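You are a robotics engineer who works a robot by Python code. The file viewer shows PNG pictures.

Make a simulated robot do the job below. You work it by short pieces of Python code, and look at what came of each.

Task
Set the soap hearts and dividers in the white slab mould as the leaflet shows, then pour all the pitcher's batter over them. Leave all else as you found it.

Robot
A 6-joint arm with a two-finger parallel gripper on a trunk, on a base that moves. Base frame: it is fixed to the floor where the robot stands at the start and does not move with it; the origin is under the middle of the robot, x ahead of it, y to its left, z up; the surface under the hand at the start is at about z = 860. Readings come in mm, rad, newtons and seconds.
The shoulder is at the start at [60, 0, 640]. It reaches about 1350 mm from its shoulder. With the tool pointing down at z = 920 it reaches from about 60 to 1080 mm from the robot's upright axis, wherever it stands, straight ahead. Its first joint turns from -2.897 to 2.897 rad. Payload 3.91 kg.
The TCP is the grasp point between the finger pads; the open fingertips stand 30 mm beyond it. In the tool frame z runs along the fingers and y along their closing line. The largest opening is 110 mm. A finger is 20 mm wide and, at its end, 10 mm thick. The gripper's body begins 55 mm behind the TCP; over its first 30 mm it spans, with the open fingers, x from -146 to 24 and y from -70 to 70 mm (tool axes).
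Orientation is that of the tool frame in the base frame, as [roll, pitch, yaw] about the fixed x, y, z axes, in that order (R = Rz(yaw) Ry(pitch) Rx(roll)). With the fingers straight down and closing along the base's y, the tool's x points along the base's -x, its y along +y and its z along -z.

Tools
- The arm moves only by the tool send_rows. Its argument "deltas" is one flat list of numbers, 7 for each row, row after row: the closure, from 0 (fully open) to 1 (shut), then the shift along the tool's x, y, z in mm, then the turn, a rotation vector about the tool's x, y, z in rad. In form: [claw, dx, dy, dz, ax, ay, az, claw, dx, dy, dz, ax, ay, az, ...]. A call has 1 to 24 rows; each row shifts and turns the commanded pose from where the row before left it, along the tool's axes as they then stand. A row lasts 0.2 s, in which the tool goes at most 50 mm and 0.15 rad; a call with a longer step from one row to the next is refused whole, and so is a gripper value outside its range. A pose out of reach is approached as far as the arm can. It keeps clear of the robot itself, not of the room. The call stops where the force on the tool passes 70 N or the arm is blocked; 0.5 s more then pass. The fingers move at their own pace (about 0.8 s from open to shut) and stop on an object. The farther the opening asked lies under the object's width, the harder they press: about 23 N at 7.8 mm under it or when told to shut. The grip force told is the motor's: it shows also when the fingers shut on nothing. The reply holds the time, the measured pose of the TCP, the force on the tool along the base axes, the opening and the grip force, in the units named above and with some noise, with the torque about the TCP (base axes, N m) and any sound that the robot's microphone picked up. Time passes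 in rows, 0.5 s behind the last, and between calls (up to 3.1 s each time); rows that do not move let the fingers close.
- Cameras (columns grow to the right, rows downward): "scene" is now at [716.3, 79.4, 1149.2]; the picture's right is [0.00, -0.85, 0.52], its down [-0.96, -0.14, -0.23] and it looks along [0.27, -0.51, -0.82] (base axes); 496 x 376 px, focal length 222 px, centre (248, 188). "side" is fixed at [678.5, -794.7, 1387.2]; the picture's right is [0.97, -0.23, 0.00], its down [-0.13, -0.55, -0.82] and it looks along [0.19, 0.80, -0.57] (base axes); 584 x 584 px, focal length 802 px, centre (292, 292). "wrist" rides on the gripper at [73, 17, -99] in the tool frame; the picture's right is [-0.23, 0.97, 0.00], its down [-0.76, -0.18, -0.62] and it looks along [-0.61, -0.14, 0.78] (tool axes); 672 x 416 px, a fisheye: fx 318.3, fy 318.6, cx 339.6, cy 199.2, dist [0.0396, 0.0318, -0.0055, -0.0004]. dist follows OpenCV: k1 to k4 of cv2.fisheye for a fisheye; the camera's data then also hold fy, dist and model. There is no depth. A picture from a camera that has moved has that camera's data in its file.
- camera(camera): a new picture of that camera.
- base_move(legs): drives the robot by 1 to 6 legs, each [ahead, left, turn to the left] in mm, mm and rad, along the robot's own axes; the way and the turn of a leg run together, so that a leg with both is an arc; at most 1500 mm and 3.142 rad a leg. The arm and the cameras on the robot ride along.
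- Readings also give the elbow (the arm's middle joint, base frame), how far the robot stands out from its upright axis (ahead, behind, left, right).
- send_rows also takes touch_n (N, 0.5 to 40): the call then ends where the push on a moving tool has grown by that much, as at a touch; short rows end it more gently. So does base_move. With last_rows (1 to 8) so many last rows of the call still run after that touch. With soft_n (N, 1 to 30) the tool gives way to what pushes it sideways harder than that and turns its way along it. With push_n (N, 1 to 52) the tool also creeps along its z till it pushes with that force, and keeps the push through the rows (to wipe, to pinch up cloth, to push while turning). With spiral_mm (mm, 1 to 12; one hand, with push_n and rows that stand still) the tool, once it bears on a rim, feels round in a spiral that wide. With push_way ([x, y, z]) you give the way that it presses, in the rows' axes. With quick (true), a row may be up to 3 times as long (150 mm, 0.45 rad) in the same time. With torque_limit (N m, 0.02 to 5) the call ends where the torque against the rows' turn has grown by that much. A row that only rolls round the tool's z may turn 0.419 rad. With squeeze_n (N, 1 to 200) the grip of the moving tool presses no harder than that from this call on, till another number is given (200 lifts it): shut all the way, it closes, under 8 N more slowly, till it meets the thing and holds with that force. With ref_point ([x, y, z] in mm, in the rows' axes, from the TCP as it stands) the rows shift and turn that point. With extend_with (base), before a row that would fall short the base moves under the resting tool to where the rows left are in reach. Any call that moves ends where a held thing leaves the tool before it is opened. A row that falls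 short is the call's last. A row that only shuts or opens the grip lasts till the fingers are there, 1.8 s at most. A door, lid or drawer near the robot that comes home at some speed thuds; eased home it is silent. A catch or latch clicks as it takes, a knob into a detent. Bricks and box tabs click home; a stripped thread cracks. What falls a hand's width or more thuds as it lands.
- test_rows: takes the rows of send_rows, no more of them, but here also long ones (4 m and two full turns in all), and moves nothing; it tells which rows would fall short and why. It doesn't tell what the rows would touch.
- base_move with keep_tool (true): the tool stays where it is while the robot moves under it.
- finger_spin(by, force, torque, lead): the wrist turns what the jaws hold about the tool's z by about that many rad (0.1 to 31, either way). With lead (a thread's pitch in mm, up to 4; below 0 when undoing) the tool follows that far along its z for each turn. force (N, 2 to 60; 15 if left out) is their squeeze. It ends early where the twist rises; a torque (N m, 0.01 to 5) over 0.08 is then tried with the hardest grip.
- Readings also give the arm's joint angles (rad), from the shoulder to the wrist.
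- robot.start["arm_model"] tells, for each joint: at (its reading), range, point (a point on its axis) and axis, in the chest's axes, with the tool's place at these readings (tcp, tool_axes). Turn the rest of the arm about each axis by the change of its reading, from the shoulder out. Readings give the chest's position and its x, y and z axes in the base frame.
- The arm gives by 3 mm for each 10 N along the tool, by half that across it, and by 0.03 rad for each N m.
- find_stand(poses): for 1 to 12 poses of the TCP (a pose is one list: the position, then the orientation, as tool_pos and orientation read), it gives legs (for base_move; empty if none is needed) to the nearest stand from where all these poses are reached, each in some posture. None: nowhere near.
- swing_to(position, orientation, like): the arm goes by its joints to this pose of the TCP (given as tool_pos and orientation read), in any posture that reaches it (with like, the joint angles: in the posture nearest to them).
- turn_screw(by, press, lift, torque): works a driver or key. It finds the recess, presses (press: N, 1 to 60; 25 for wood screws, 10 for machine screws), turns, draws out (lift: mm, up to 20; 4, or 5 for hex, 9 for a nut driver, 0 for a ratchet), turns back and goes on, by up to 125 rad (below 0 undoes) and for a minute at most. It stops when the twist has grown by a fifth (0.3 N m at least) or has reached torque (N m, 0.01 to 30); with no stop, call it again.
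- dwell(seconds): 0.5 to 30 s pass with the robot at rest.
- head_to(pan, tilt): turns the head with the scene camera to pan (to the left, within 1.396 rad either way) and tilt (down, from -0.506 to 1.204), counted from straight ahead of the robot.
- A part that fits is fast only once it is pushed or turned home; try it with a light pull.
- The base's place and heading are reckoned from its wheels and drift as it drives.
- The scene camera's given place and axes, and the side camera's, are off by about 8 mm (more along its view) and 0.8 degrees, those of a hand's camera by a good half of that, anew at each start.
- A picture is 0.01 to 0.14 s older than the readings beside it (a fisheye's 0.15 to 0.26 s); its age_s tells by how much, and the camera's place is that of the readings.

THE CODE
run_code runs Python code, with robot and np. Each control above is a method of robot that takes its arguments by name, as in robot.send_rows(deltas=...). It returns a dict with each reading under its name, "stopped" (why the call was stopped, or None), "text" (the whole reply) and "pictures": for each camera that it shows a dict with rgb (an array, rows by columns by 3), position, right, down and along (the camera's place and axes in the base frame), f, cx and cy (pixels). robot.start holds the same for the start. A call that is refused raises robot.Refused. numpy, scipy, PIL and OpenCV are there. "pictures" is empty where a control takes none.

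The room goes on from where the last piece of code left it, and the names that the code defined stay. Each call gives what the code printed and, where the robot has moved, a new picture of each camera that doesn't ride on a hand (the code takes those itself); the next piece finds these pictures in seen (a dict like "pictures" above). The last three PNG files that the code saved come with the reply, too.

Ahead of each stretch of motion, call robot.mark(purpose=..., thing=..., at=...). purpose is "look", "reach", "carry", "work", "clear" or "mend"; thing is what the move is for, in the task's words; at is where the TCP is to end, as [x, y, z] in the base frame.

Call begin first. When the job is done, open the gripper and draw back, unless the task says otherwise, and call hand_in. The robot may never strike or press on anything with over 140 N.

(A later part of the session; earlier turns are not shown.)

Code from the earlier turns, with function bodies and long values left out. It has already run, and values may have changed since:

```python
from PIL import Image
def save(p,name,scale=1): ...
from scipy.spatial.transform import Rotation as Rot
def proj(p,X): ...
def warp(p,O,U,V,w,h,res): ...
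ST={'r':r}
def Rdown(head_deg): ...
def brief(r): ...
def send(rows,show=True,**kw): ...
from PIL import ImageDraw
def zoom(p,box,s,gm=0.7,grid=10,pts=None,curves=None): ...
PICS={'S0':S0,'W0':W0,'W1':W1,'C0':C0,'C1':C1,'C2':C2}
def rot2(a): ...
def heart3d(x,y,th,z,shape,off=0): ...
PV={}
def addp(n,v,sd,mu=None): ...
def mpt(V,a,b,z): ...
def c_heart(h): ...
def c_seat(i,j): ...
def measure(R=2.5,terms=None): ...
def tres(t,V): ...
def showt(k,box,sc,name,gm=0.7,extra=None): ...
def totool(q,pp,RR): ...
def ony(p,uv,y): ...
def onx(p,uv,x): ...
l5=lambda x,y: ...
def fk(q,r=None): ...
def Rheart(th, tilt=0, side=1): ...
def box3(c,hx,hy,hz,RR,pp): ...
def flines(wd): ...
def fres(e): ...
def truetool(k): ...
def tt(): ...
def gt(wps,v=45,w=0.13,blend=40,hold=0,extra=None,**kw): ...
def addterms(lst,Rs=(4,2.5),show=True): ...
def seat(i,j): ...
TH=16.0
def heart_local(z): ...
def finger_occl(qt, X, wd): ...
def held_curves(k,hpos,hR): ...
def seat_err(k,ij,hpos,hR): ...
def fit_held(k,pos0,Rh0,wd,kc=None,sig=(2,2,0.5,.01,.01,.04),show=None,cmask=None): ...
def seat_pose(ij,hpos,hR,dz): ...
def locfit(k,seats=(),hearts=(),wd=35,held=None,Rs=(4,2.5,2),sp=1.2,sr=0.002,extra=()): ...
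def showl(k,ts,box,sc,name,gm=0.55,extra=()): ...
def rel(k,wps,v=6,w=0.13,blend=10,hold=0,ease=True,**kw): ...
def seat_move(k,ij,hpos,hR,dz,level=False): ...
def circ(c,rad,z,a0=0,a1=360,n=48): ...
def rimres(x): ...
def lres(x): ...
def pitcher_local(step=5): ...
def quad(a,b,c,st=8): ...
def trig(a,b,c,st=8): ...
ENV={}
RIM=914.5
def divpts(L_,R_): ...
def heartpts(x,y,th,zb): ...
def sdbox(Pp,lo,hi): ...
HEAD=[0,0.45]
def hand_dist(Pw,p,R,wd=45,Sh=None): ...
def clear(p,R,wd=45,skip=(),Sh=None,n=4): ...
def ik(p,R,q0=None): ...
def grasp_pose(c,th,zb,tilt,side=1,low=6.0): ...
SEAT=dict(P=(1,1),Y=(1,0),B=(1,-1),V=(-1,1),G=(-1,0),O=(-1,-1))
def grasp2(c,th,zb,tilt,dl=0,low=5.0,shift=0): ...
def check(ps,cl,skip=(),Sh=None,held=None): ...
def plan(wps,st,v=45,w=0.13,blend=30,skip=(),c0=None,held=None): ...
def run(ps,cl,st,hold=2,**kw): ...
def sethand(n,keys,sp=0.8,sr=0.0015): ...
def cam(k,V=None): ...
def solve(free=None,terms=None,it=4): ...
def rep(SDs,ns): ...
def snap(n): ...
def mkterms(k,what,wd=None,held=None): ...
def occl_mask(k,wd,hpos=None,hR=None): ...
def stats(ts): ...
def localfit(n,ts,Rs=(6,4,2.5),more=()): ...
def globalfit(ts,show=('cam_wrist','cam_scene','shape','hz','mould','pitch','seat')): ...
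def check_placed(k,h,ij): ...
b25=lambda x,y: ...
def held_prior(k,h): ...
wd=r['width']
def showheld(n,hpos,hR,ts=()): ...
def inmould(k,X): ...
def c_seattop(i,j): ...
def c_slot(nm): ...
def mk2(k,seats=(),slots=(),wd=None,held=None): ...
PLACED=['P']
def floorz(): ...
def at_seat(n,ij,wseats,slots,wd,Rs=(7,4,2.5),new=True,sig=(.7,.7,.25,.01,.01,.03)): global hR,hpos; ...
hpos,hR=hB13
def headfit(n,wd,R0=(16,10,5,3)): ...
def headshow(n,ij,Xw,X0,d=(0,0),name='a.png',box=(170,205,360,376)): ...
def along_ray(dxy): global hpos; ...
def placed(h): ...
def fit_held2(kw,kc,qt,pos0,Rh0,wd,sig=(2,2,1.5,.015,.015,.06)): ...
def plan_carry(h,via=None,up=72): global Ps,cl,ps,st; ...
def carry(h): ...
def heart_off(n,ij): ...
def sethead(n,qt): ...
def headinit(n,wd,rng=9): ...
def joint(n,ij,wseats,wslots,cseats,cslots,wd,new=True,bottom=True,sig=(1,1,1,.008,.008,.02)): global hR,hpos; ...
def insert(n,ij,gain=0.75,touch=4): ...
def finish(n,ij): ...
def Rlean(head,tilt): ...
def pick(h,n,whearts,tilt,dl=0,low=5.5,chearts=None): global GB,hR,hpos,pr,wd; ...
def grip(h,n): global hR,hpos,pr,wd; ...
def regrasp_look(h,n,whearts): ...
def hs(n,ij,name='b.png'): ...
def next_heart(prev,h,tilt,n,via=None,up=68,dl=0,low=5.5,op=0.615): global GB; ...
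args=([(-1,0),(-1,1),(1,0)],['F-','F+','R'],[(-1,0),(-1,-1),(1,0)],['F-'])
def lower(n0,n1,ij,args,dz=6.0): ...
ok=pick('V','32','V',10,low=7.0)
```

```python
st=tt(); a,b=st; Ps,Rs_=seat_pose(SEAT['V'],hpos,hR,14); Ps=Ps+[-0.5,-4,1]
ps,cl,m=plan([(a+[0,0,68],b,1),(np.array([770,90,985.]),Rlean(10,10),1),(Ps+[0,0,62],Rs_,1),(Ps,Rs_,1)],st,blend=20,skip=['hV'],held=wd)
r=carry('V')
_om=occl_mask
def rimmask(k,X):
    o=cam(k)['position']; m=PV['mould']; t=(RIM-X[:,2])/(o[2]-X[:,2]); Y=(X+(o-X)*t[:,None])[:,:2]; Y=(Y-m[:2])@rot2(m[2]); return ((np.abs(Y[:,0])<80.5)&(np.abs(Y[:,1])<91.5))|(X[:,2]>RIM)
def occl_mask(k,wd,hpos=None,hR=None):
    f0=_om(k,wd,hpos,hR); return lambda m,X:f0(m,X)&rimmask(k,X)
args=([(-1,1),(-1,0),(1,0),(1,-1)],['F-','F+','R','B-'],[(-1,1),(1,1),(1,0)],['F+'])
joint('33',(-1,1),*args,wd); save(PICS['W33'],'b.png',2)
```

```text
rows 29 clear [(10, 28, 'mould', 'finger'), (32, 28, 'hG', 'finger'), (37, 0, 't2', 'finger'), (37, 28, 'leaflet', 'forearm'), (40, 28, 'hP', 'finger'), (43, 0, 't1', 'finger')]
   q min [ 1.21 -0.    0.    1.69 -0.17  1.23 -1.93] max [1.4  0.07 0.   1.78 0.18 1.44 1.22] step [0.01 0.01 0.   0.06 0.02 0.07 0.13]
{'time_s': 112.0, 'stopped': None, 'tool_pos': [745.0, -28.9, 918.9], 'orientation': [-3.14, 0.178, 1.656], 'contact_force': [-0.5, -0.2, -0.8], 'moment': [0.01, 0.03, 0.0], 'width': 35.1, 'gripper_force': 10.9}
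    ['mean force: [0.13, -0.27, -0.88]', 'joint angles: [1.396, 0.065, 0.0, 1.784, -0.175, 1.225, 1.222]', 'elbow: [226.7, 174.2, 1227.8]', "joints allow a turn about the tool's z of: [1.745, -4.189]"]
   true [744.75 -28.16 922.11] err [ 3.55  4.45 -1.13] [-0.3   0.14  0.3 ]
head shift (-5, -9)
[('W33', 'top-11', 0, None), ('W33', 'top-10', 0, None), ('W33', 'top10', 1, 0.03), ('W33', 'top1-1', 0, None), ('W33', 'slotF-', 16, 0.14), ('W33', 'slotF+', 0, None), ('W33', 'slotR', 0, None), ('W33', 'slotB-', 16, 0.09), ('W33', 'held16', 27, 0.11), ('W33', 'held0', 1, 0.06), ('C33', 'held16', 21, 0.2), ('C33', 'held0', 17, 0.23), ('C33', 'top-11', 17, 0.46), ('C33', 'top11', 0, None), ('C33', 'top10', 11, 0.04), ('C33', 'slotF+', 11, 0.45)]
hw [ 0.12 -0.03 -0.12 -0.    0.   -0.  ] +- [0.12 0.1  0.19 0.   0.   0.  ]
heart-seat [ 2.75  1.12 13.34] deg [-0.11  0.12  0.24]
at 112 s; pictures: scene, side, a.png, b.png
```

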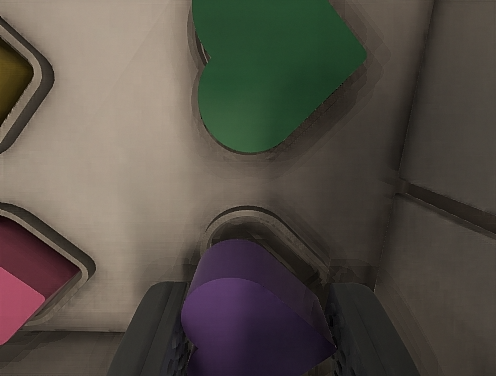

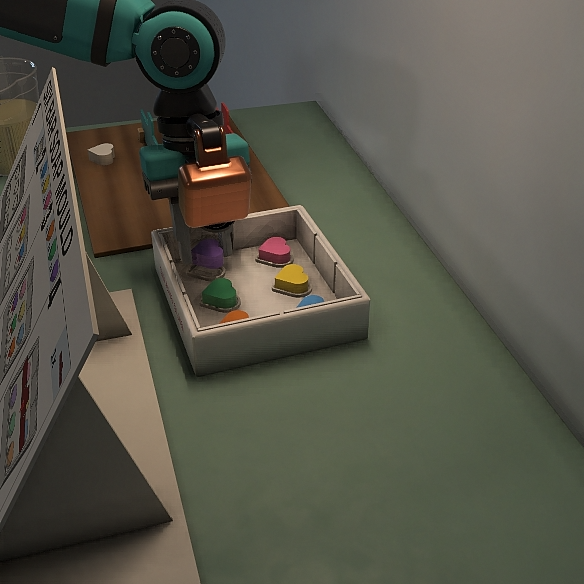

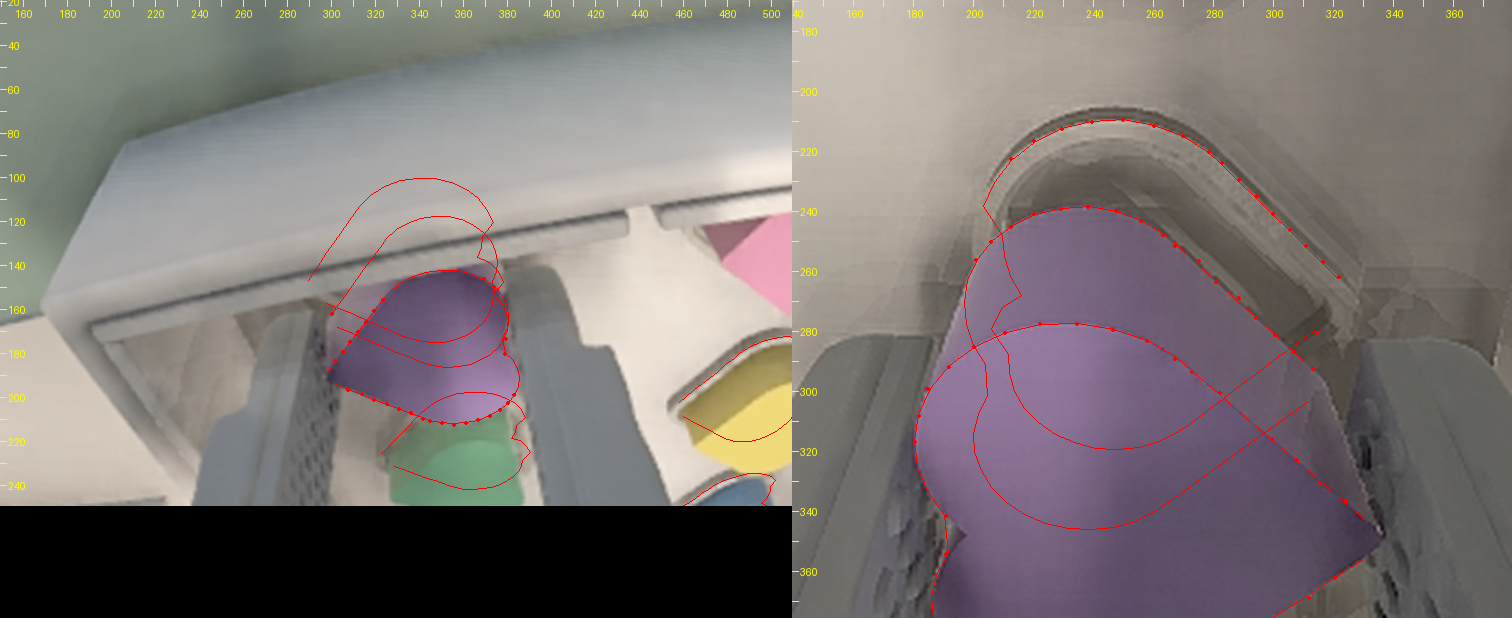

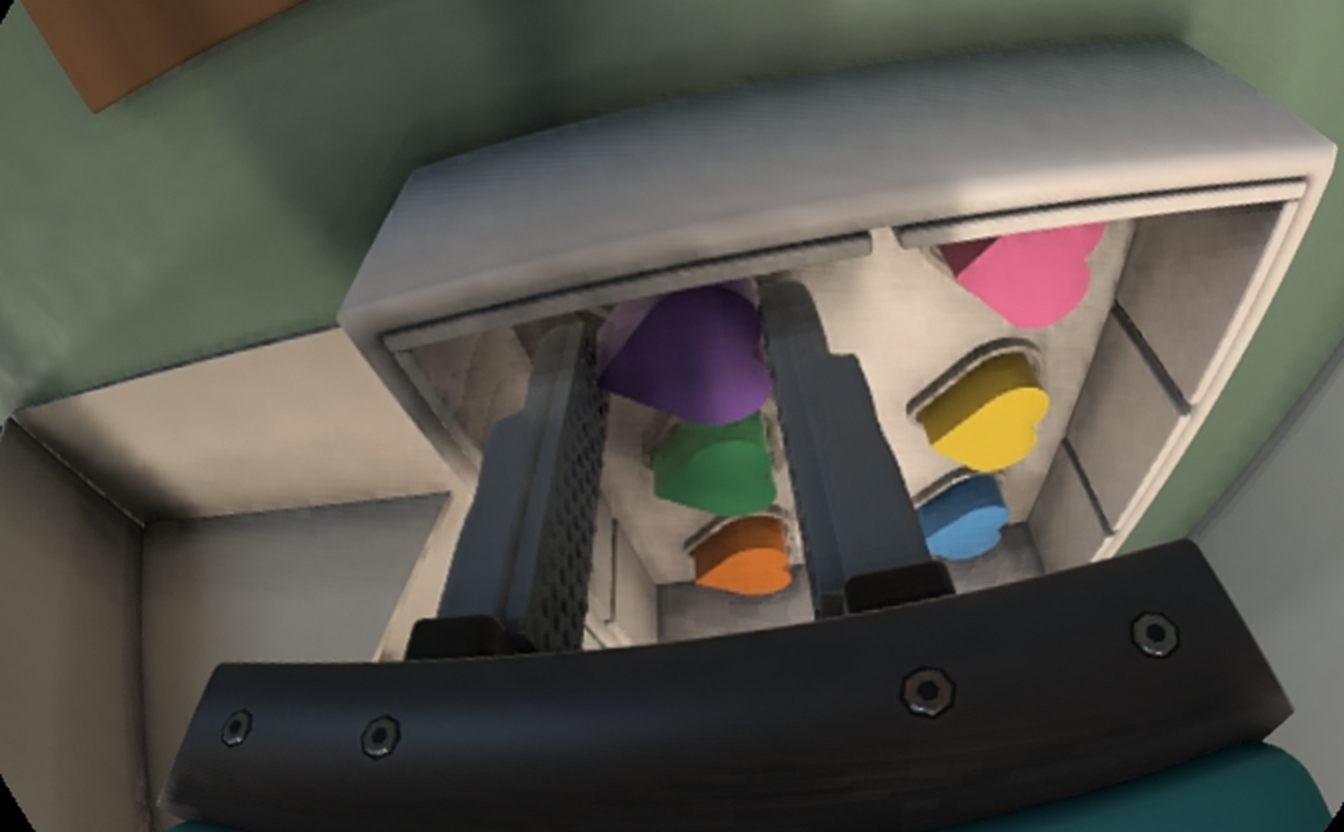

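```python
_mk2=mk2; EXTRA={'W':'YB','C':'G'}
def c_placed(h):
    def fn(V,q):
        i,j=SEAT[h]; c=mpt(V,i*V['pitch'][0]+V['seat'][0],j*V['pitch'][1],0); return heart3d(c[0],c[1],V['mould'][2]+np.pi,V['rtop'][0]-3+TH,V['shape'])
    return fn
def mk2(k,seats=(),slots=(),wd=None,held=None):
    ts=_mk2(k,seats,slots,wd,held); m0=occl_mask(k,wd,*(held or (None,None)))
    for h in EXTRA.get(k[0],''): ts.append(dict(pic=k,fn=c_placed(h),deps=[],mode='step',sd=0.9 if k[0]=='W' else 1.5,mask=m0,name='set'+h))
    return ts
EXTRA={'W':'YBOP','C':''}
args=([(1,0),(1,-1)],['F-','B+','B-'],[(-1,1),(1,1),(1,0)],['F+'])
joint('33',(-1,1),*args,wd,new=False)
o=lower('33','34',(-1,1),args); hs('34',(-1,1))
```

```text
head shift (0, 0)
[('W33', 'top10', 1, 0.16), ('W33', 'top1-1', 0, None), ('W33', 'slotF-', 16, 0.19), ('W33', 'slotB+', 16, 0.13), ('W33', 'slotB-', 16, 0.11), ('W33', 'setY', 43, 0.69), ('W33', 'setB', 30, 0.19), ('W33', 'setO', 43, 0.2), ('W33', 'setP', 27, 0.19), ('W33', 'held16', 29, 0.12), ('W33', 'held0', 1, 0.02), ('C33', 'held16', 20, 0.26), ('C33', 'held0', 17, 0.24), ('C33', 'top-11', 17, 0.35), ('C33', 'top11', 0, None), ('C33', 'top10', 11, 0.03), ('C33', 'slotF+', 11, 0.43)]
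hw [ 0.14  0.14  0.1  -0.   -0.    0.  ] +- [0.11 0.09 0.15 0.   0.   0.  ]
heart-seat [ 2.78  1.08 13.42] deg [-0.01  0.12  0.3 ]
{'time_s': 113.1, 'stopped': None, 'tool_pos': [741.8, -30.0, 912.8], 'orientation': [-3.139, 0.178, 1.649], 'contact_force': [-0.1, 0.4, 0.4], 'moment': [0.0, 0.01, -0.01], 'width': 35.1, 'gripper_force': 10.6}
    ['mean force: [0.01, 0.02, -0.35]', 'joint angles: [1.4, 0.063, 0.0, 1.799, -0.176, 1.215, 1.23]', 'elbow: [223.9, 176.7, 1228.7]', "joints allow a turn about the tool's z of: [1.745, -4.189]"]
head shift (0, 0)
[('W34', 'top10', 1, 0.28), ('W34', 'top1-1', 0, None), ('W34', 'slotF-', 16, 0.13), ('W34', 'slotB+', 16, 0.13), ('W34', 'slotB-', 16, 0.1), ('W34', 'setY', 43, 0.69), ('W34', 'setB', 34, 0.15), ('W34', 'setO', 39, 0.2), ('W34', 'setP', 24, 0.2), ('W34', 'held16', 23, 0.11), ('W34', 'held0', 0, None), ('C34', 'held16', 19, 0.15), ('C34', 'held0', 11, 0.22), ('C34', 'top-11', 11, 0.3), ('C34', 'top11', 0, None), ('C34', 'top10', 0, None), ('C34', 'slotF+', 9, 0.23)]
hw [-0.05  0.1   0.15 -0.   -0.    0.  ] +- [0.1  0.09 0.15 0.   0.   0.  ]
heart-seat [-0.78  0.42  6.27] deg [ 0.    0.13 -0.11]
at 113 s; pictures: scene, side, a.png, b.png
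```

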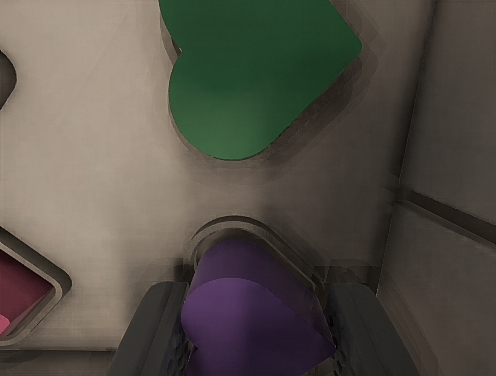

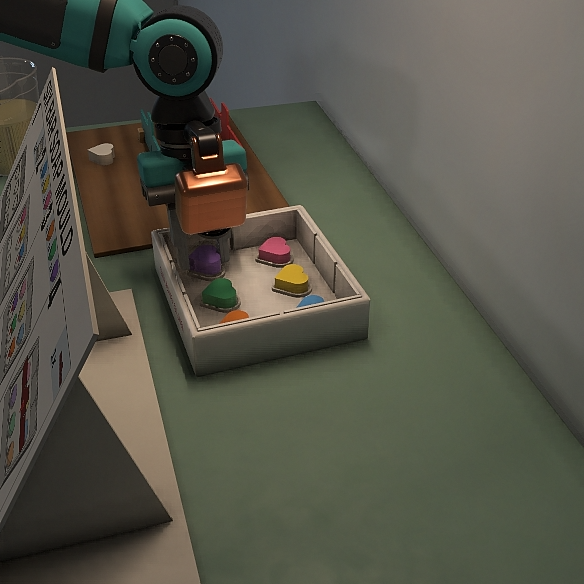

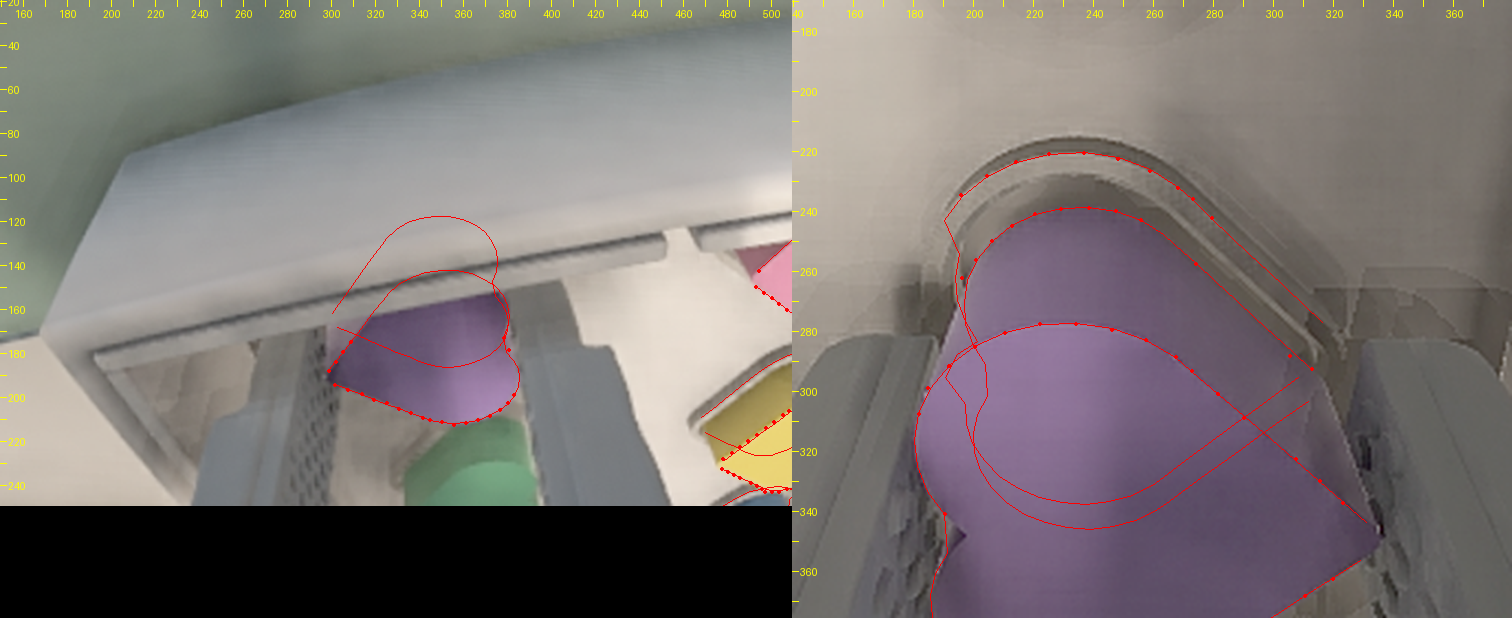

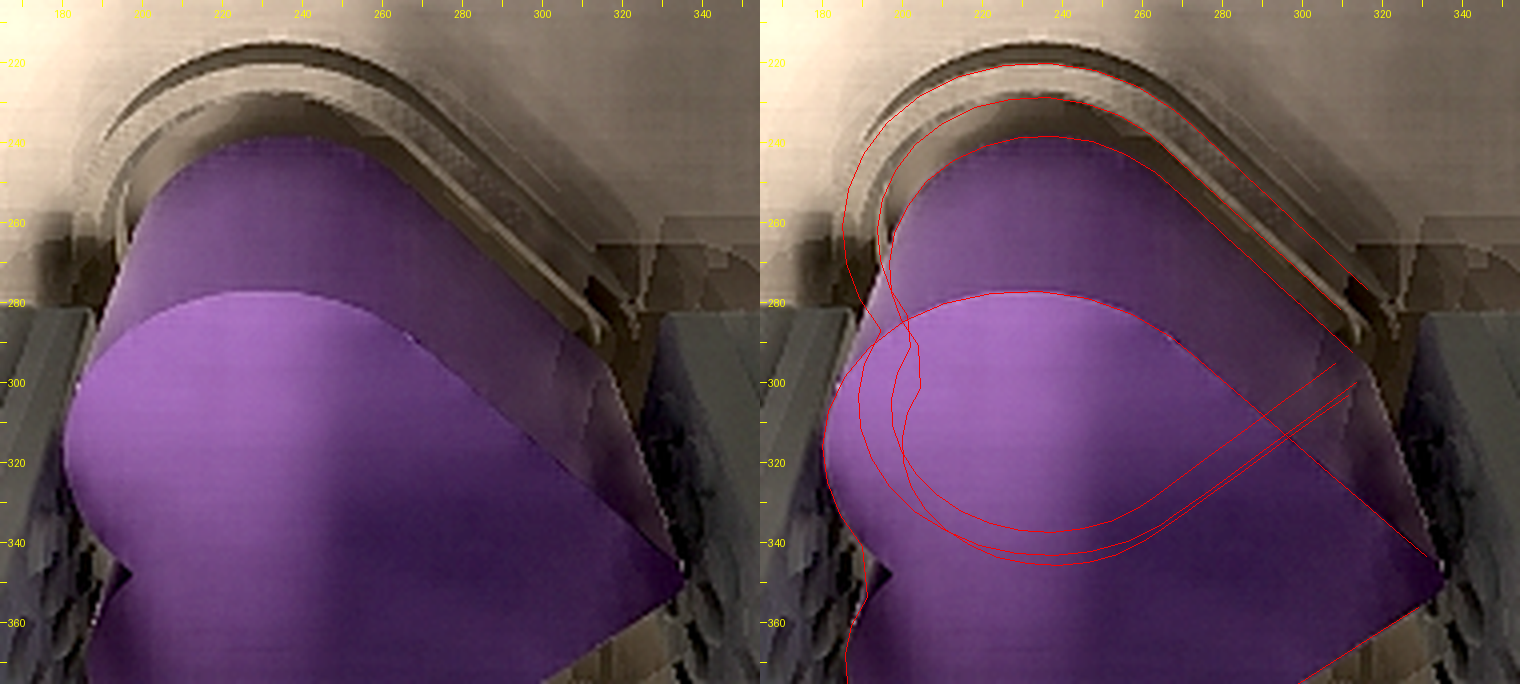

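```python
r=insert('34',(-1,1),gain=0.9,touch=6); joint('35',(-1,1),*args,wd,bottom=False,sig=(.4,.4,.4,.005,.005,.01))
```

```text
{'time_s': 114.9, 'stopped': None, 'tool_pos': [742.7, -29.6, 907.0], 'orientation': [3.141, 0.179, 1.647], 'contact_force': [0.9, 0.3, 2.3], 'moment': [-0.01, -0.06, 0.02], 'width': 35.1, 'gripper_force': 10.7}
    ['mean force: [0.65, 0.22, 2.97]', 'joint angles: [1.4, 0.066, 0.0, 1.806, -0.175, 1.203, 1.232]', 'elbow: [228.4, 174.7, 1226.0]', "joints allow a turn about the tool's z of: [1.745, -4.189]"]
head shift (0, 0)
[('W35', 'top10', 1, 0.29), ('W35', 'top1-1', 0, None), ('W35', 'slotF-', 15, 0.04), ('W35', 'slotB+', 16, 0.26), ('W35', 'slotB-', 15, 0.06), ('W35', 'setY', 43, 0.6), ('W35', 'setB', 33, 0.14), ('W35', 'setO', 44, 0.18), ('W35', 'setP', 24, 0.21), ('W35', 'held16', 19, 0.12), ('C35', 'held16', 20, 0.2), ('C35', 'top-11', 11, 0.27), ('C35', 'top11', 0, None), ('C35', 'top10', 0, None), ('C35', 'slotF+', 6, 0.47)]
hw [-0.09  0.03  0.11 -0.    0.    0.  ] +- [0.11 0.13 0.14 0.   0.   0.01]
heart-seat [ 0.92 -0.    0.49] deg [ 0.13 -0.03 -0.12]
at 115 s; pictures: scene, side, a.png
```

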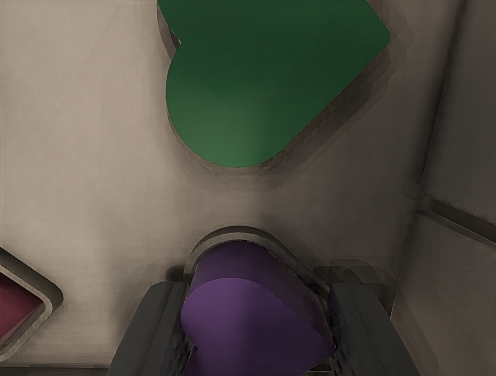

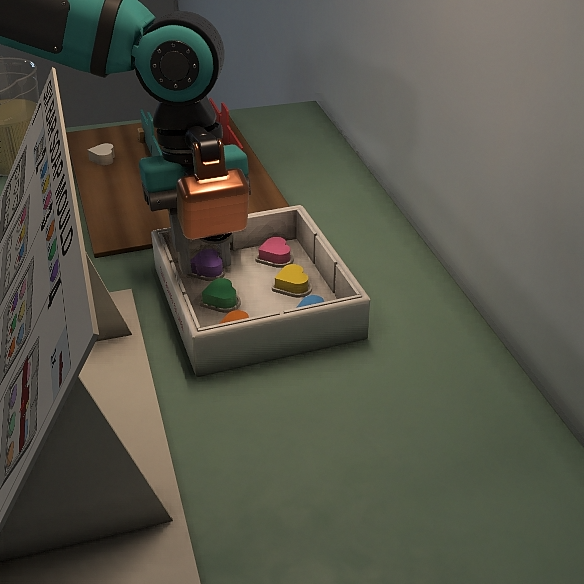

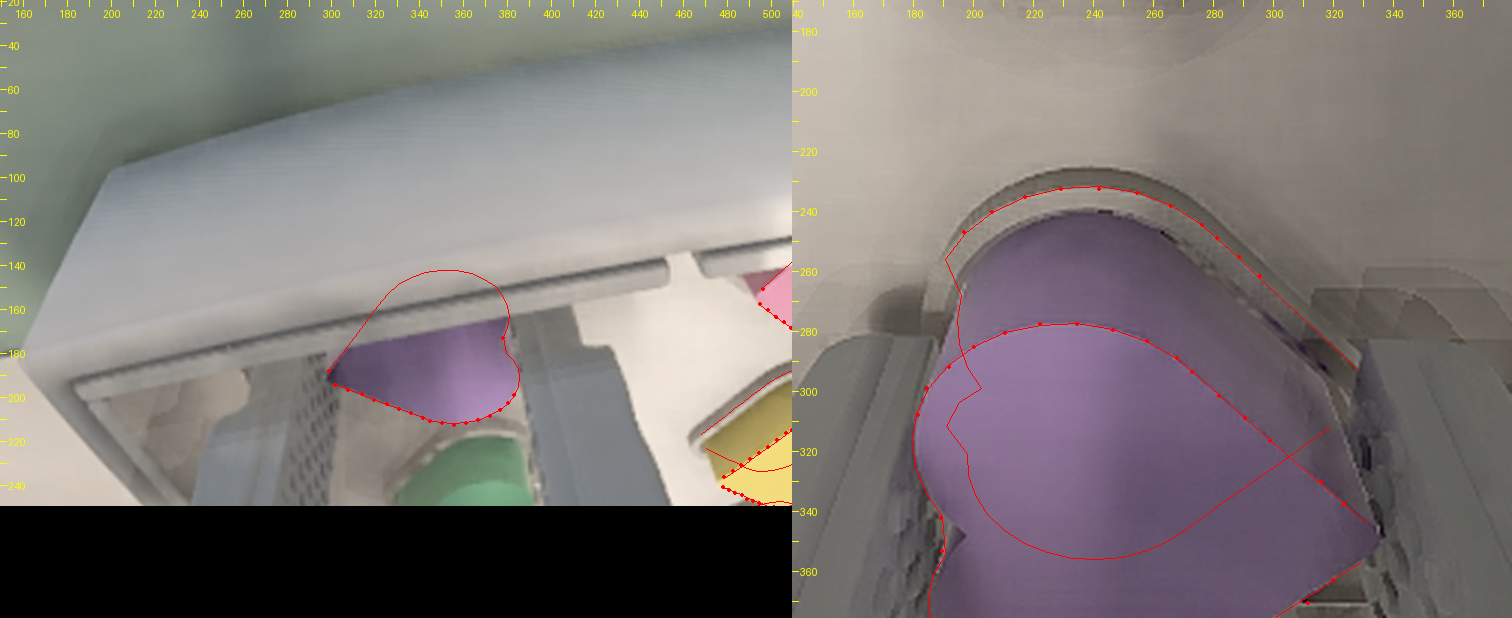

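```python
def divframe(a,b):
    L_,R_=PV[a],PV[b]; c=(L_+R_)/2; u=(L_-R_); u[2]=0; ln=np.linalg.norm(u); return c,u/ln,ln
ims=[]
for k,(a,b) in (('W11',('ptt1L','ptt1R')),('C3',('ptt1L','ptt1R')),('W23',('ptt2L','ptt2R')),('W23',('ptrL','ptrR')),('W28',('ptrL','ptrR')),('C3',('ptrL','ptrR'))):
    c,u,ln=divframe(a,b); print(k,c,np.degrees(np.arctan2(u[1],u[0])),ln); n_=np.array([-u[1],u[0],0])*1.5
    w_=warp(cam(k),np.r_[c[:2],945]+u*105+n_,-u,(0,0,-1),210,85,3.2); w_=((w_/255.)**0.55*255).astype(np.uint8)
    for x in range(5,210,10): w_[:6,int(x*3.2)]=(255,255,0) if x!=105 else (255,0,0)
    for z in range(5,85,10): w_[int(z*3.2),:6]=(255,255,0)
    ims.append(w_)
Image.fromarray(np.vstack([np.hstack(ims[i:i+2]) for i in (0,2,4)])).save('a.png')
```

```text
W11 [721.2  289.12 907.77] 93.73296845855619 168.56741898049657
C3 [721.2  289.12 907.77] 93.73296845855619 168.56741898049657
W23 [776.38 293.47 907.24] 93.94889454657492 168.75373373957493
W23 [830.58 296.15 907.59] 93.63834900669063 190.3473642894521
W28 [830.58 296.15 907.59] 93.63834900669063 190.3473642894521
C3 [830.58 296.15 907.59] 93.63834900669063 190.3473642894521
at 115 s; pictures: a.png
```

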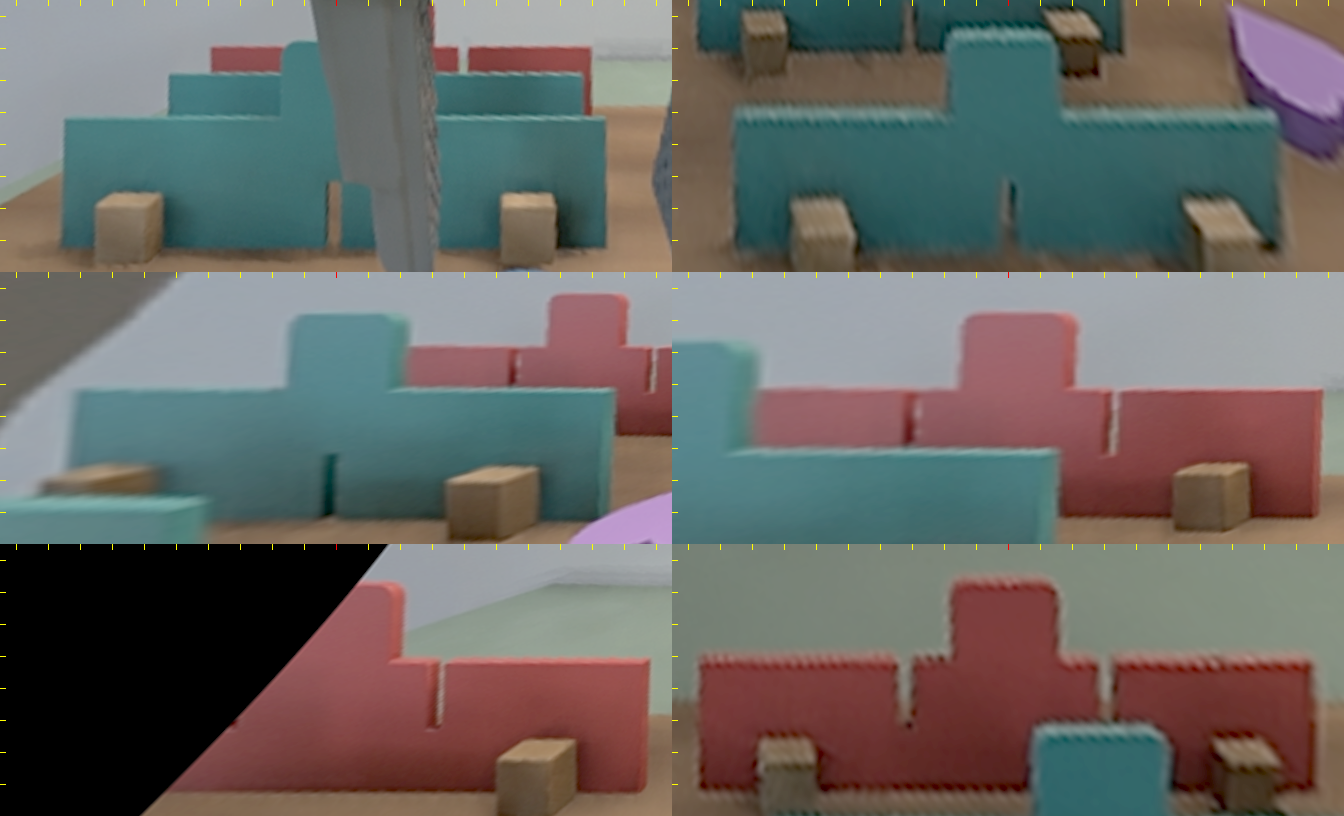

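```python
addp('dshape',[95.7,84.7,1.5,40.,17.,24.],[2,2,.5,1,1,1])  # half length red, teal, half thickness, height, tab half width, tab height
def dinit(nm,a,b):
    c,u,ln=divframe(a,b); DR0[nm]=Rot.from_euler('z',np.arctan2(u[1],u[0])); addp('D'+nm,np.r_[c[:2],868.1,0,0,0],[4,4,2,.05,.005,.03])
DR0={}
for nm,ab in dict(t1=('ptt1L','ptt1R'),t2=('ptt2L','ptt2R'),red=('ptrL','ptrR')).items(): dinit(nm,*ab)
def dpose(V,nm): return V['D'+nm][:3],DR0[nm]*Rot.from_rotvec(V['D'+nm][3:])
def dboxes(V,red):
    hl,ht,H,tw,th=V['dshape'][0 if red else 1],*V['dshape'][2:]
    return [(np.array([-hl,-ht,0]),np.array([hl,ht,H])),(np.array([-tw,-ht,H]),np.array([tw,ht,H+th]))]
def dedges(V,red):
    # local edge samples with the normals of both faces that meet there
    hl,ht,H,tw,th=V['dshape'][0 if red else 1],*V['dshape'][2:]; o=[]; ex,ey,ez=np.eye(3)
    ss=np.linspace(-0.97,0.97,41)*hl; ss0=np.linspace(-0.97,0.97,41)*(95.7 if red else 84.7)
    for sy in (1,-1):
        for s_,s0 in zip(ss,ss0):
            if abs(s0)>20 and not(red and abs(abs(s0)-31.5)<4.5): o.append(((s_,sy*ht,H),ex,ez,sy*ey))
            if red or abs(s0)>4.5: o.append(((s_,sy*ht,0),ex,-ez,sy*ey))
        for s_ in np.linspace(-11,11,6): o.append(((s_,sy*ht,H+th),ex,ez,sy*ey))
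        for sx in (1,-1):
            for z in np.linspace(.08,.92,9): o.append(((sx*hl,sy*ht,z*H),ez,sx*ex,sy*ey))
            for z in np.linspace(.12,.72,5): o.append(((sx*tw,sy*ht,H+z*th),ez,sx*ex,sy*ey))
    for sx in (1,-1):
        for y in (-.4,0,.4):
            o.append(((sx*hl,y*ht,H),ey,sx*ex,ez)); o.append(((sx*hl,y*ht,0),ey,sx*ex,-ez))
    return [np.array(x,float) for x in zip(*o)]
def c_div(nm,posefn=None):
    red=nm=='red'
    def fn(V,q):
        X,T,N1,N2=dedges(V,red); p,R=(posefn or (lambda V:dpose(V,nm)))(V); Xw=R.apply(X)+p; v=R.inv().apply(q['position']-Xw); v/=np.linalg.norm(v,axis=1,keepdims=True)
        f1,f2=(N1*v).sum(1),(N2*v).sum(1); return Xw,R.apply(T),(f1*f2<0)
    return fn
def hits(o,X,p,R,lo,hi,grow=0):
    a=R.inv().apply(o-p); d=R.inv().apply(X-o); d=np.where(np.abs(d)<1e-9,1e-9,d); t1=(np.array(lo)-grow-a)/d; t2=(np.array(hi)+grow-a)/d
    tn=np.minimum(t1,t2).max(1); tf=np.maximum(t1,t2).min(1); return (tn<tf)&(tn<0.995)&(tf>0)
def hand_boxes(k,wd):
    a,b=truetool('W'+k[1:]); o=[(a,b,(-26,-62,-110),(26,62,-50))]
    for s_ in (1,-1):
        for z0,z1,tk in ((0,30,10),(-55,0,15)): o.append((a,b,(-10,min(s_*wd/2,s_*(wd/2+tk)),z0),(10,max(s_*wd/2,s_*(wd/2+tk)),z1)))
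    return o
def mould_boxes():
    p=np.r_[PV['mould'][:2],0]; R=Rot.from_euler('z',PV['mould'][2]); A,B=PV['liner'][:2]
    o=[(p,R,(A,-104,860),(93,104,RIM)),(p,R,(-93,-104,860),(-A,104,RIM)),(p,R,(-93,B,860),(93,104,RIM)),(p,R,(-93,-104,860),(93,-B,RIM))]
    return o
def vis_mask(k,own=None,others=(),wd=None,blocks=(),mould=False,ownpose=None,hearts=False):
    def mk(m,X):
        o=cam(k)['position']; ok=np.ones(len(X),bool)
        if own:
            p,R=(ownpose or (lambda V:dpose(V,own)))(PV)
            for lo,hi in dboxes(PV,own=='red'): ok&=~hits(o,X,p,R,lo,hi,-0.15)
        for nm in others:
            for lo,hi in dboxes(PV,nm=='red'): ok&=~hits(o,X,*dpose(PV,nm),lo,hi,1.5)
        for nm in blocks:
            s_=74 if nm=='red' else 63
            for sg in (1,-1): ok&=~hits(o,X,*BLK[nm],(sg*s_-10,-13,-1),(sg*s_+10,13,19))
        if wd is not None:
            for bx in hand_boxes(k,wd): ok&=~hits(o,X,*bx,1.2)
        if mould:
            for bx in mould_boxes(): ok&=~hits(o,X,*bx,-0.3 if own is None else 0.3)
        if hearts:
            for h in PLACED:
                if h!=hearts: c,th=seat(*SEAT[h]); ok&=~hits(o,X,np.r_[c,floorz()],Rot.from_euler('z',th),(-17,-19,0),(15,19,16.5))
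        return ok
    return mk
BLK={nm:dpose(PV,nm) for nm in DR0}
def dterm(k,nm,present=('t1','t2','red'),wd=None):
    return dict(pic=k,fn=c_div(nm),deps=['D'+nm,'dshape'],mode='step',sd=0.4,mask=vis_mask(k,nm,[x for x in present if x!=nm],wd,list(BLK)),name=nm)
dts=[dterm(k,nm,wd=w_) for k,nms,w_ in [('W11',['t1','t2','red'],47.2),('W12',['t1'],47.2),('C11',['t1'],None),('C12',['t1'],None),('W18',['t1','t2','red'],48.7),('W23',['t1','t2','red'],48.4),('W28',['red','t2'],49.8),('C3',['t1','t2','red'],None),('W0',['t1','t2','red'],109.7),('S0',['t1','t2','red'],None),('C32',['t1','t2'],None),('W32',['t2','red'],49.1),('C1',['t1'],None)] for nm in nms]
for R_ in (5,3,2): measure(R_,dts); S=solve(free=['dshape','Dt1','Dt2','Dred']+['pic_C12','pic_C32','hand_32'],terms=dts+mkterms('W32','',None),it=3)
stats(dts); np.set_printoptions(precision=3); rep(S,['dshape','Dt1','Dt2','Dred']); np.set_printoptions(precision=2)
def showp(k,ts,box,sc,name,gm=0.55):
    T_=[t for t in ts if t['pic']==k and t['ok'].any()]; q=cam(k); im=zoom(PICS[k],box,sc,gm); d=ImageDraw.Draw(im)
    for t in T_:
        for (u,v) in proj(q,t['fn'](PV,q)[0])[t['ok']]: X,Y=(u-box[0]+.5)*sc,(v-box[1]+.5)*sc; d.ellipse([X-1.5,Y-1.5,X+1.5,Y+1.5],fill=(255,255,0))
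    if name: im.save(name)
    return im
showp('W23',dts,(20,130,280,300),4,'a.png'); showp('W18',dts,(430,0,672,270),4,'b.png'); showp('C11',dts,(0,0,400,180),3,'c.png')
```

```text
[('W11', 't1', 75, 0.19), ('W11', 't2', 36, 0.49), ('W11', 'red', 36, 0.22), ('W12', 't1', 73, 0.39), ('C11', 't1', 57, 0.19), ('C12', 't1', 46, 0.18), ('W18', 't1', 66, 0.19), ('W18', 't2', 72, 0.08), ('W18', 'red', 44, 0.23), ('W23', 't1', 26, 0.21), ('W23', 't2', 71, 0.44), ('W23', 'red', 62, 0.5), ('W28', 'red', 57, 0.27), ('W28', 't2', 24, 0.1), ('C3', 't1', 92, 0.15), ('C3', 't2', 87, 0.12), ('C3', 'red', 89, 0.22), ('W0', 't1', 57, 0.17), ('W0', 't2', 40, 0.21), ('W0', 'red', 32, 0.39), ('S0', 't1', 78, 0.18), ('S0', 't2', 68, 0.16), ('S0', 'red', 87, 0.38), ('C32', 't1', 18, 0.26), ('C32', 't2', 21, 0.12), ('W32', 't2', 37, 0.2), ('W32', 'red', 13, 0.2), ('C1', 't1', 95, 0.12)]
dshape [95.904 84.588  1.303 39.697 16.942 23.958] +- [0.191 0.065 0.033 0.095 0.118 0.204]
Dt1 [719.347 289.547 868.494   0.038   0.001  -0.005] +- [0.061 0.067 0.09  0.002 0.001 0.001]
Dt2 [774.239 292.844 868.431   0.041   0.001  -0.009] +- [0.097 0.098 0.11  0.003 0.001 0.001]
Dred [829.879 296.202 867.761   0.013  -0.     -0.006] +- [0.17  0.185 0.139 0.005 0.001 0.002]
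at 115 s; pictures: a.png, b.png, c.png
```

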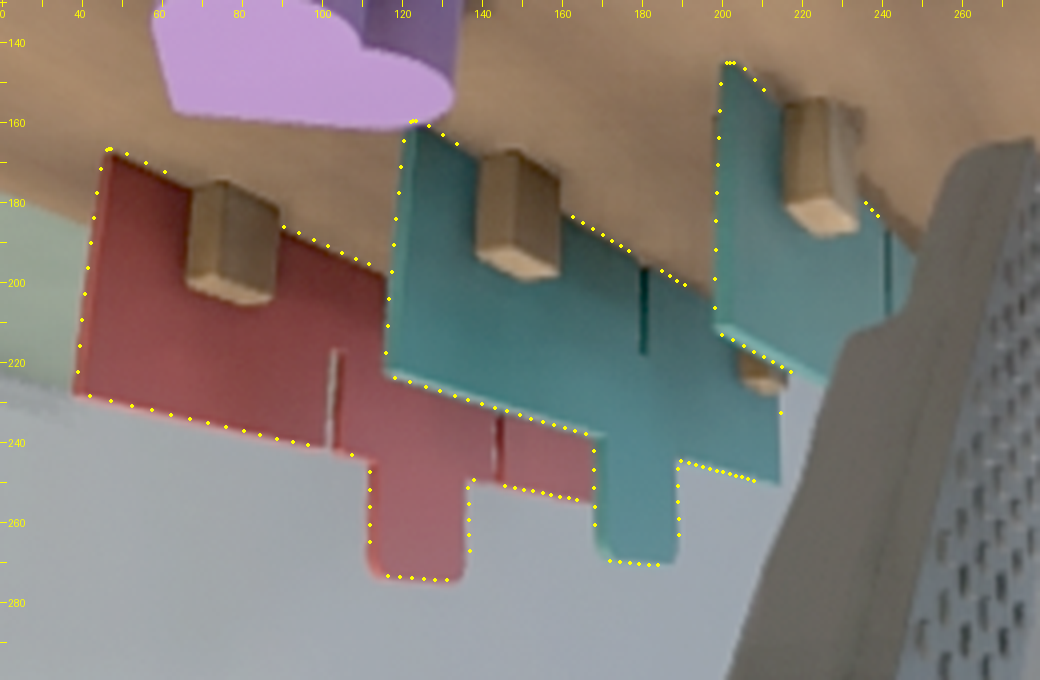

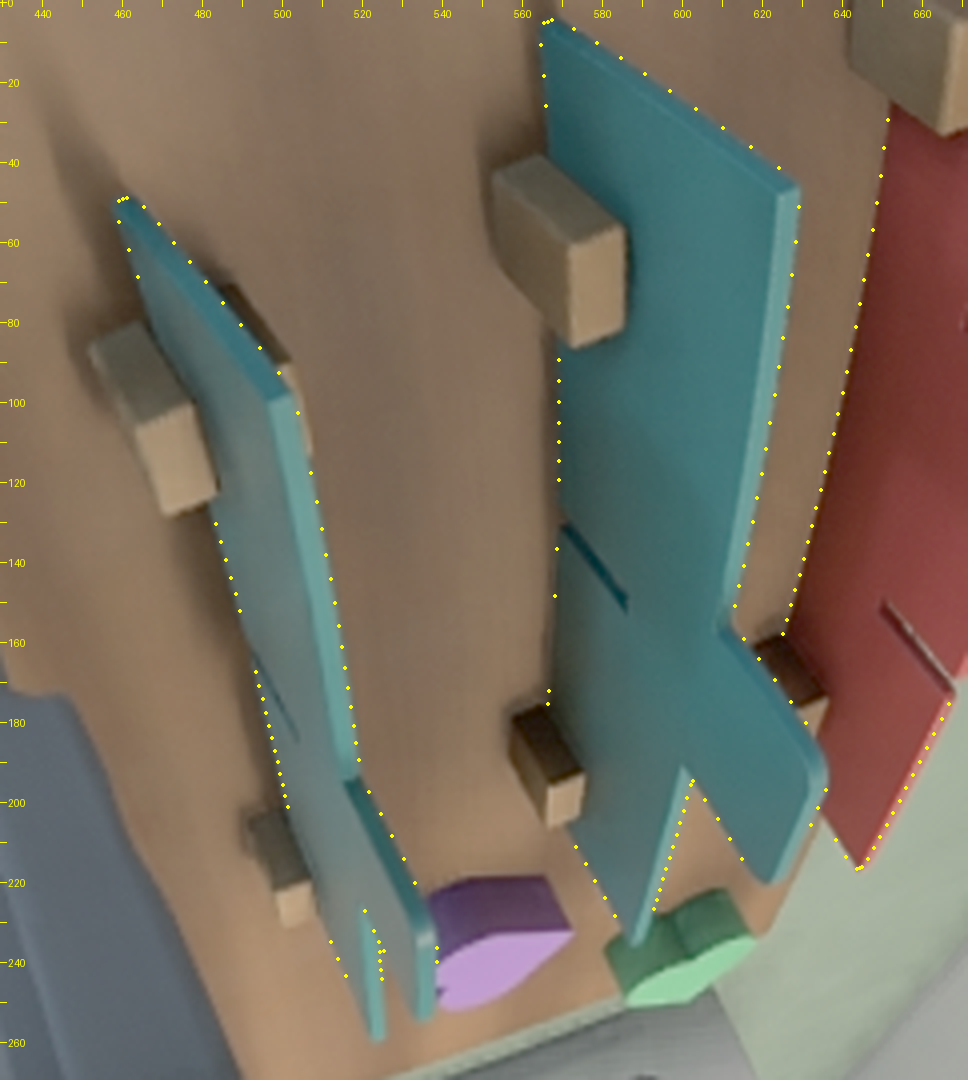

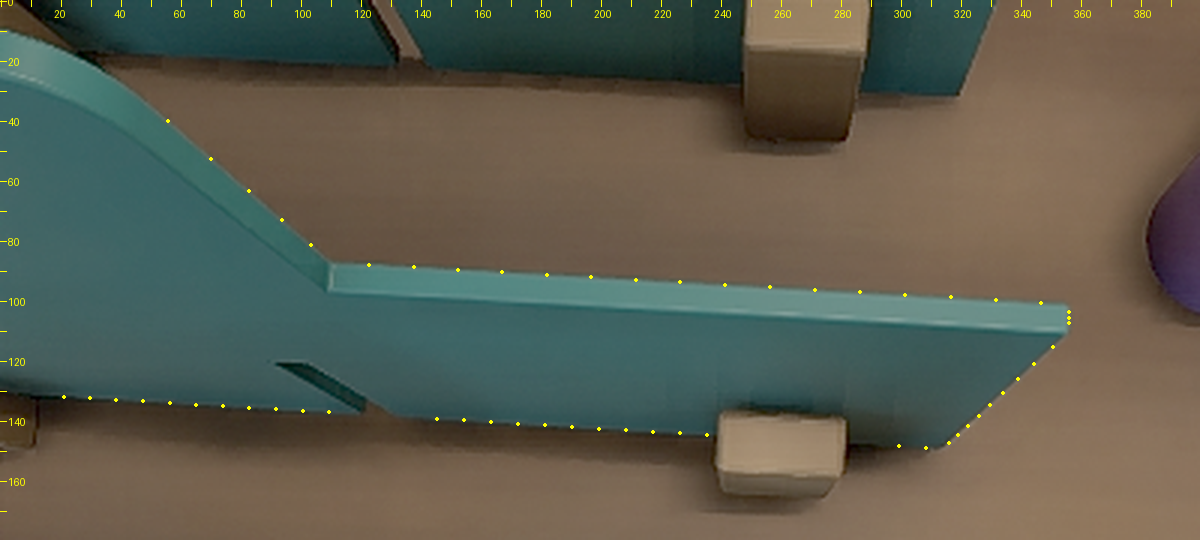

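```python
def divcloud(p,R,red):
    hl,ht,H,tw,th=PV['dshape'][0 if red else 1],*PV['dshape'][2:]
    return R.apply(np.r_[quad((-hl,0,0),(hl,0,0),(-hl,0,H),4),quad((-tw,0,H),(tw,0,H),(-tw,0,H+th),4)])+p
for nm in DR0: ENV[nm]=divcloud(*dpose(PV,nm),nm=='red')
def dgrasp(nm,head,over=4.5):
    p,R=dpose(PV,nm); u=R.apply([1,0,0]); az=np.degrees(np.arctan2(u[1],u[0])); az=az if np.cos(np.radians(az-head))>0 else az-180
    return np.r_[(p+R.apply([0,0,9]))[:2],p[2]+40+over+30],Rdown(az)
placed('V'); st=tt(); a,b=st; GD=dgrasp('red',-86); print(GD[0])
ps,cl,m=plan([(a+[0,0,70],b,0.615),(GD[0]+[-15,-90,55],GD[1],0.75),(GD[0]+[0,0,50],GD[1],0.78),(GD[0]+[0,0,32],GD[1],0.78)],st,blend=22,skip=['hV'],c0=0.615)
if m>=3:
    robot.mark(purpose='clear',thing='purple soap heart',at=list(a+[0,0,70])); send([[0.615,0,0,0,0,0,0]],show=False)
    robot.mark(purpose='reach',thing='red divider',at=list(GD[0])); r=run(ps,cl,st,hold=0)
    r=robot.head_to(pan=0,tilt=0.08); ST['r']=r; HEAD[1]=0.08; brief(r)
    snap('36'); save(PICS['W36'],'a.png',2); zoom(PICS['S36'],(100,0,400,380),3).save('b.png')
    for h in 'VGPY': check_placed('S36',h,SEAT[h])
```

```text
[830.   296.21 942.26]
rows 11 clear [(9, 0, 'mould', 'finger'), (17, 10, 'red', 'finger'), (33, 10, 't2', 'finger'), (38, 0, 'hP', 'finger'), (39, 0, 'hG', 'finger'), (43, 0, 'leaflet', 'forearm')]
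   q min [ 0.94  0.05  0.    1.55 -0.18  1.25  1.23] max [ 1.39  0.16  0.    1.77 -0.    1.45  1.66] step [0.06 0.02 0.   0.06 0.03 0.07 0.06]
{'time_s': 118.3, 'stopped': None, 'tool_pos': [828.5, 295.8, 969.0], 'orientation': [3.14, 0.001, 1.636], 'contact_force': [-0.8, -0.3, -0.1], 'moment': [-0.05, -0.02, -0.01], 'width': 23.9, 'gripper_force': 0.1}
    ['joint angles: [0.942, 0.152, 0.0, 1.58, 0.0, 1.405, 1.641]', 'elbow: [280.0, 220.4, 1218.0]', "joints allow a turn about the tool's z of: [1.222, -4.538]"]
   true [826.91 297.24 972.31] err [-3.09  1.04 -1.95] [-0.19 -0.04  0.34]
{'time_s': 119.5, 'stopped': None, 'tool_pos': [828.8, 296.1, 969.4], 'orientation': [3.14, 0.002, 1.636], 'contact_force': [0.2, -0.1, 0.6], 'moment': [-0.01, 0.01, 0.01], 'width': 23.9, 'gripper_force': 0.1}
    ['joint angles: [0.942, 0.154, 0.0, 1.578, 0.0, 1.407, 1.641]', 'elbow: [280.7, 221.2, 1217.9]']
V top over expected -0.38 res 0.33949999999999997
G top over expected -0.76 res 0.3745
P top over expected -0.46 res 0.17149999999999999
Y top over expected -0.49 res 0.40599999999999997
at 120 s; pictures: scene, side, a.png, b.png
```

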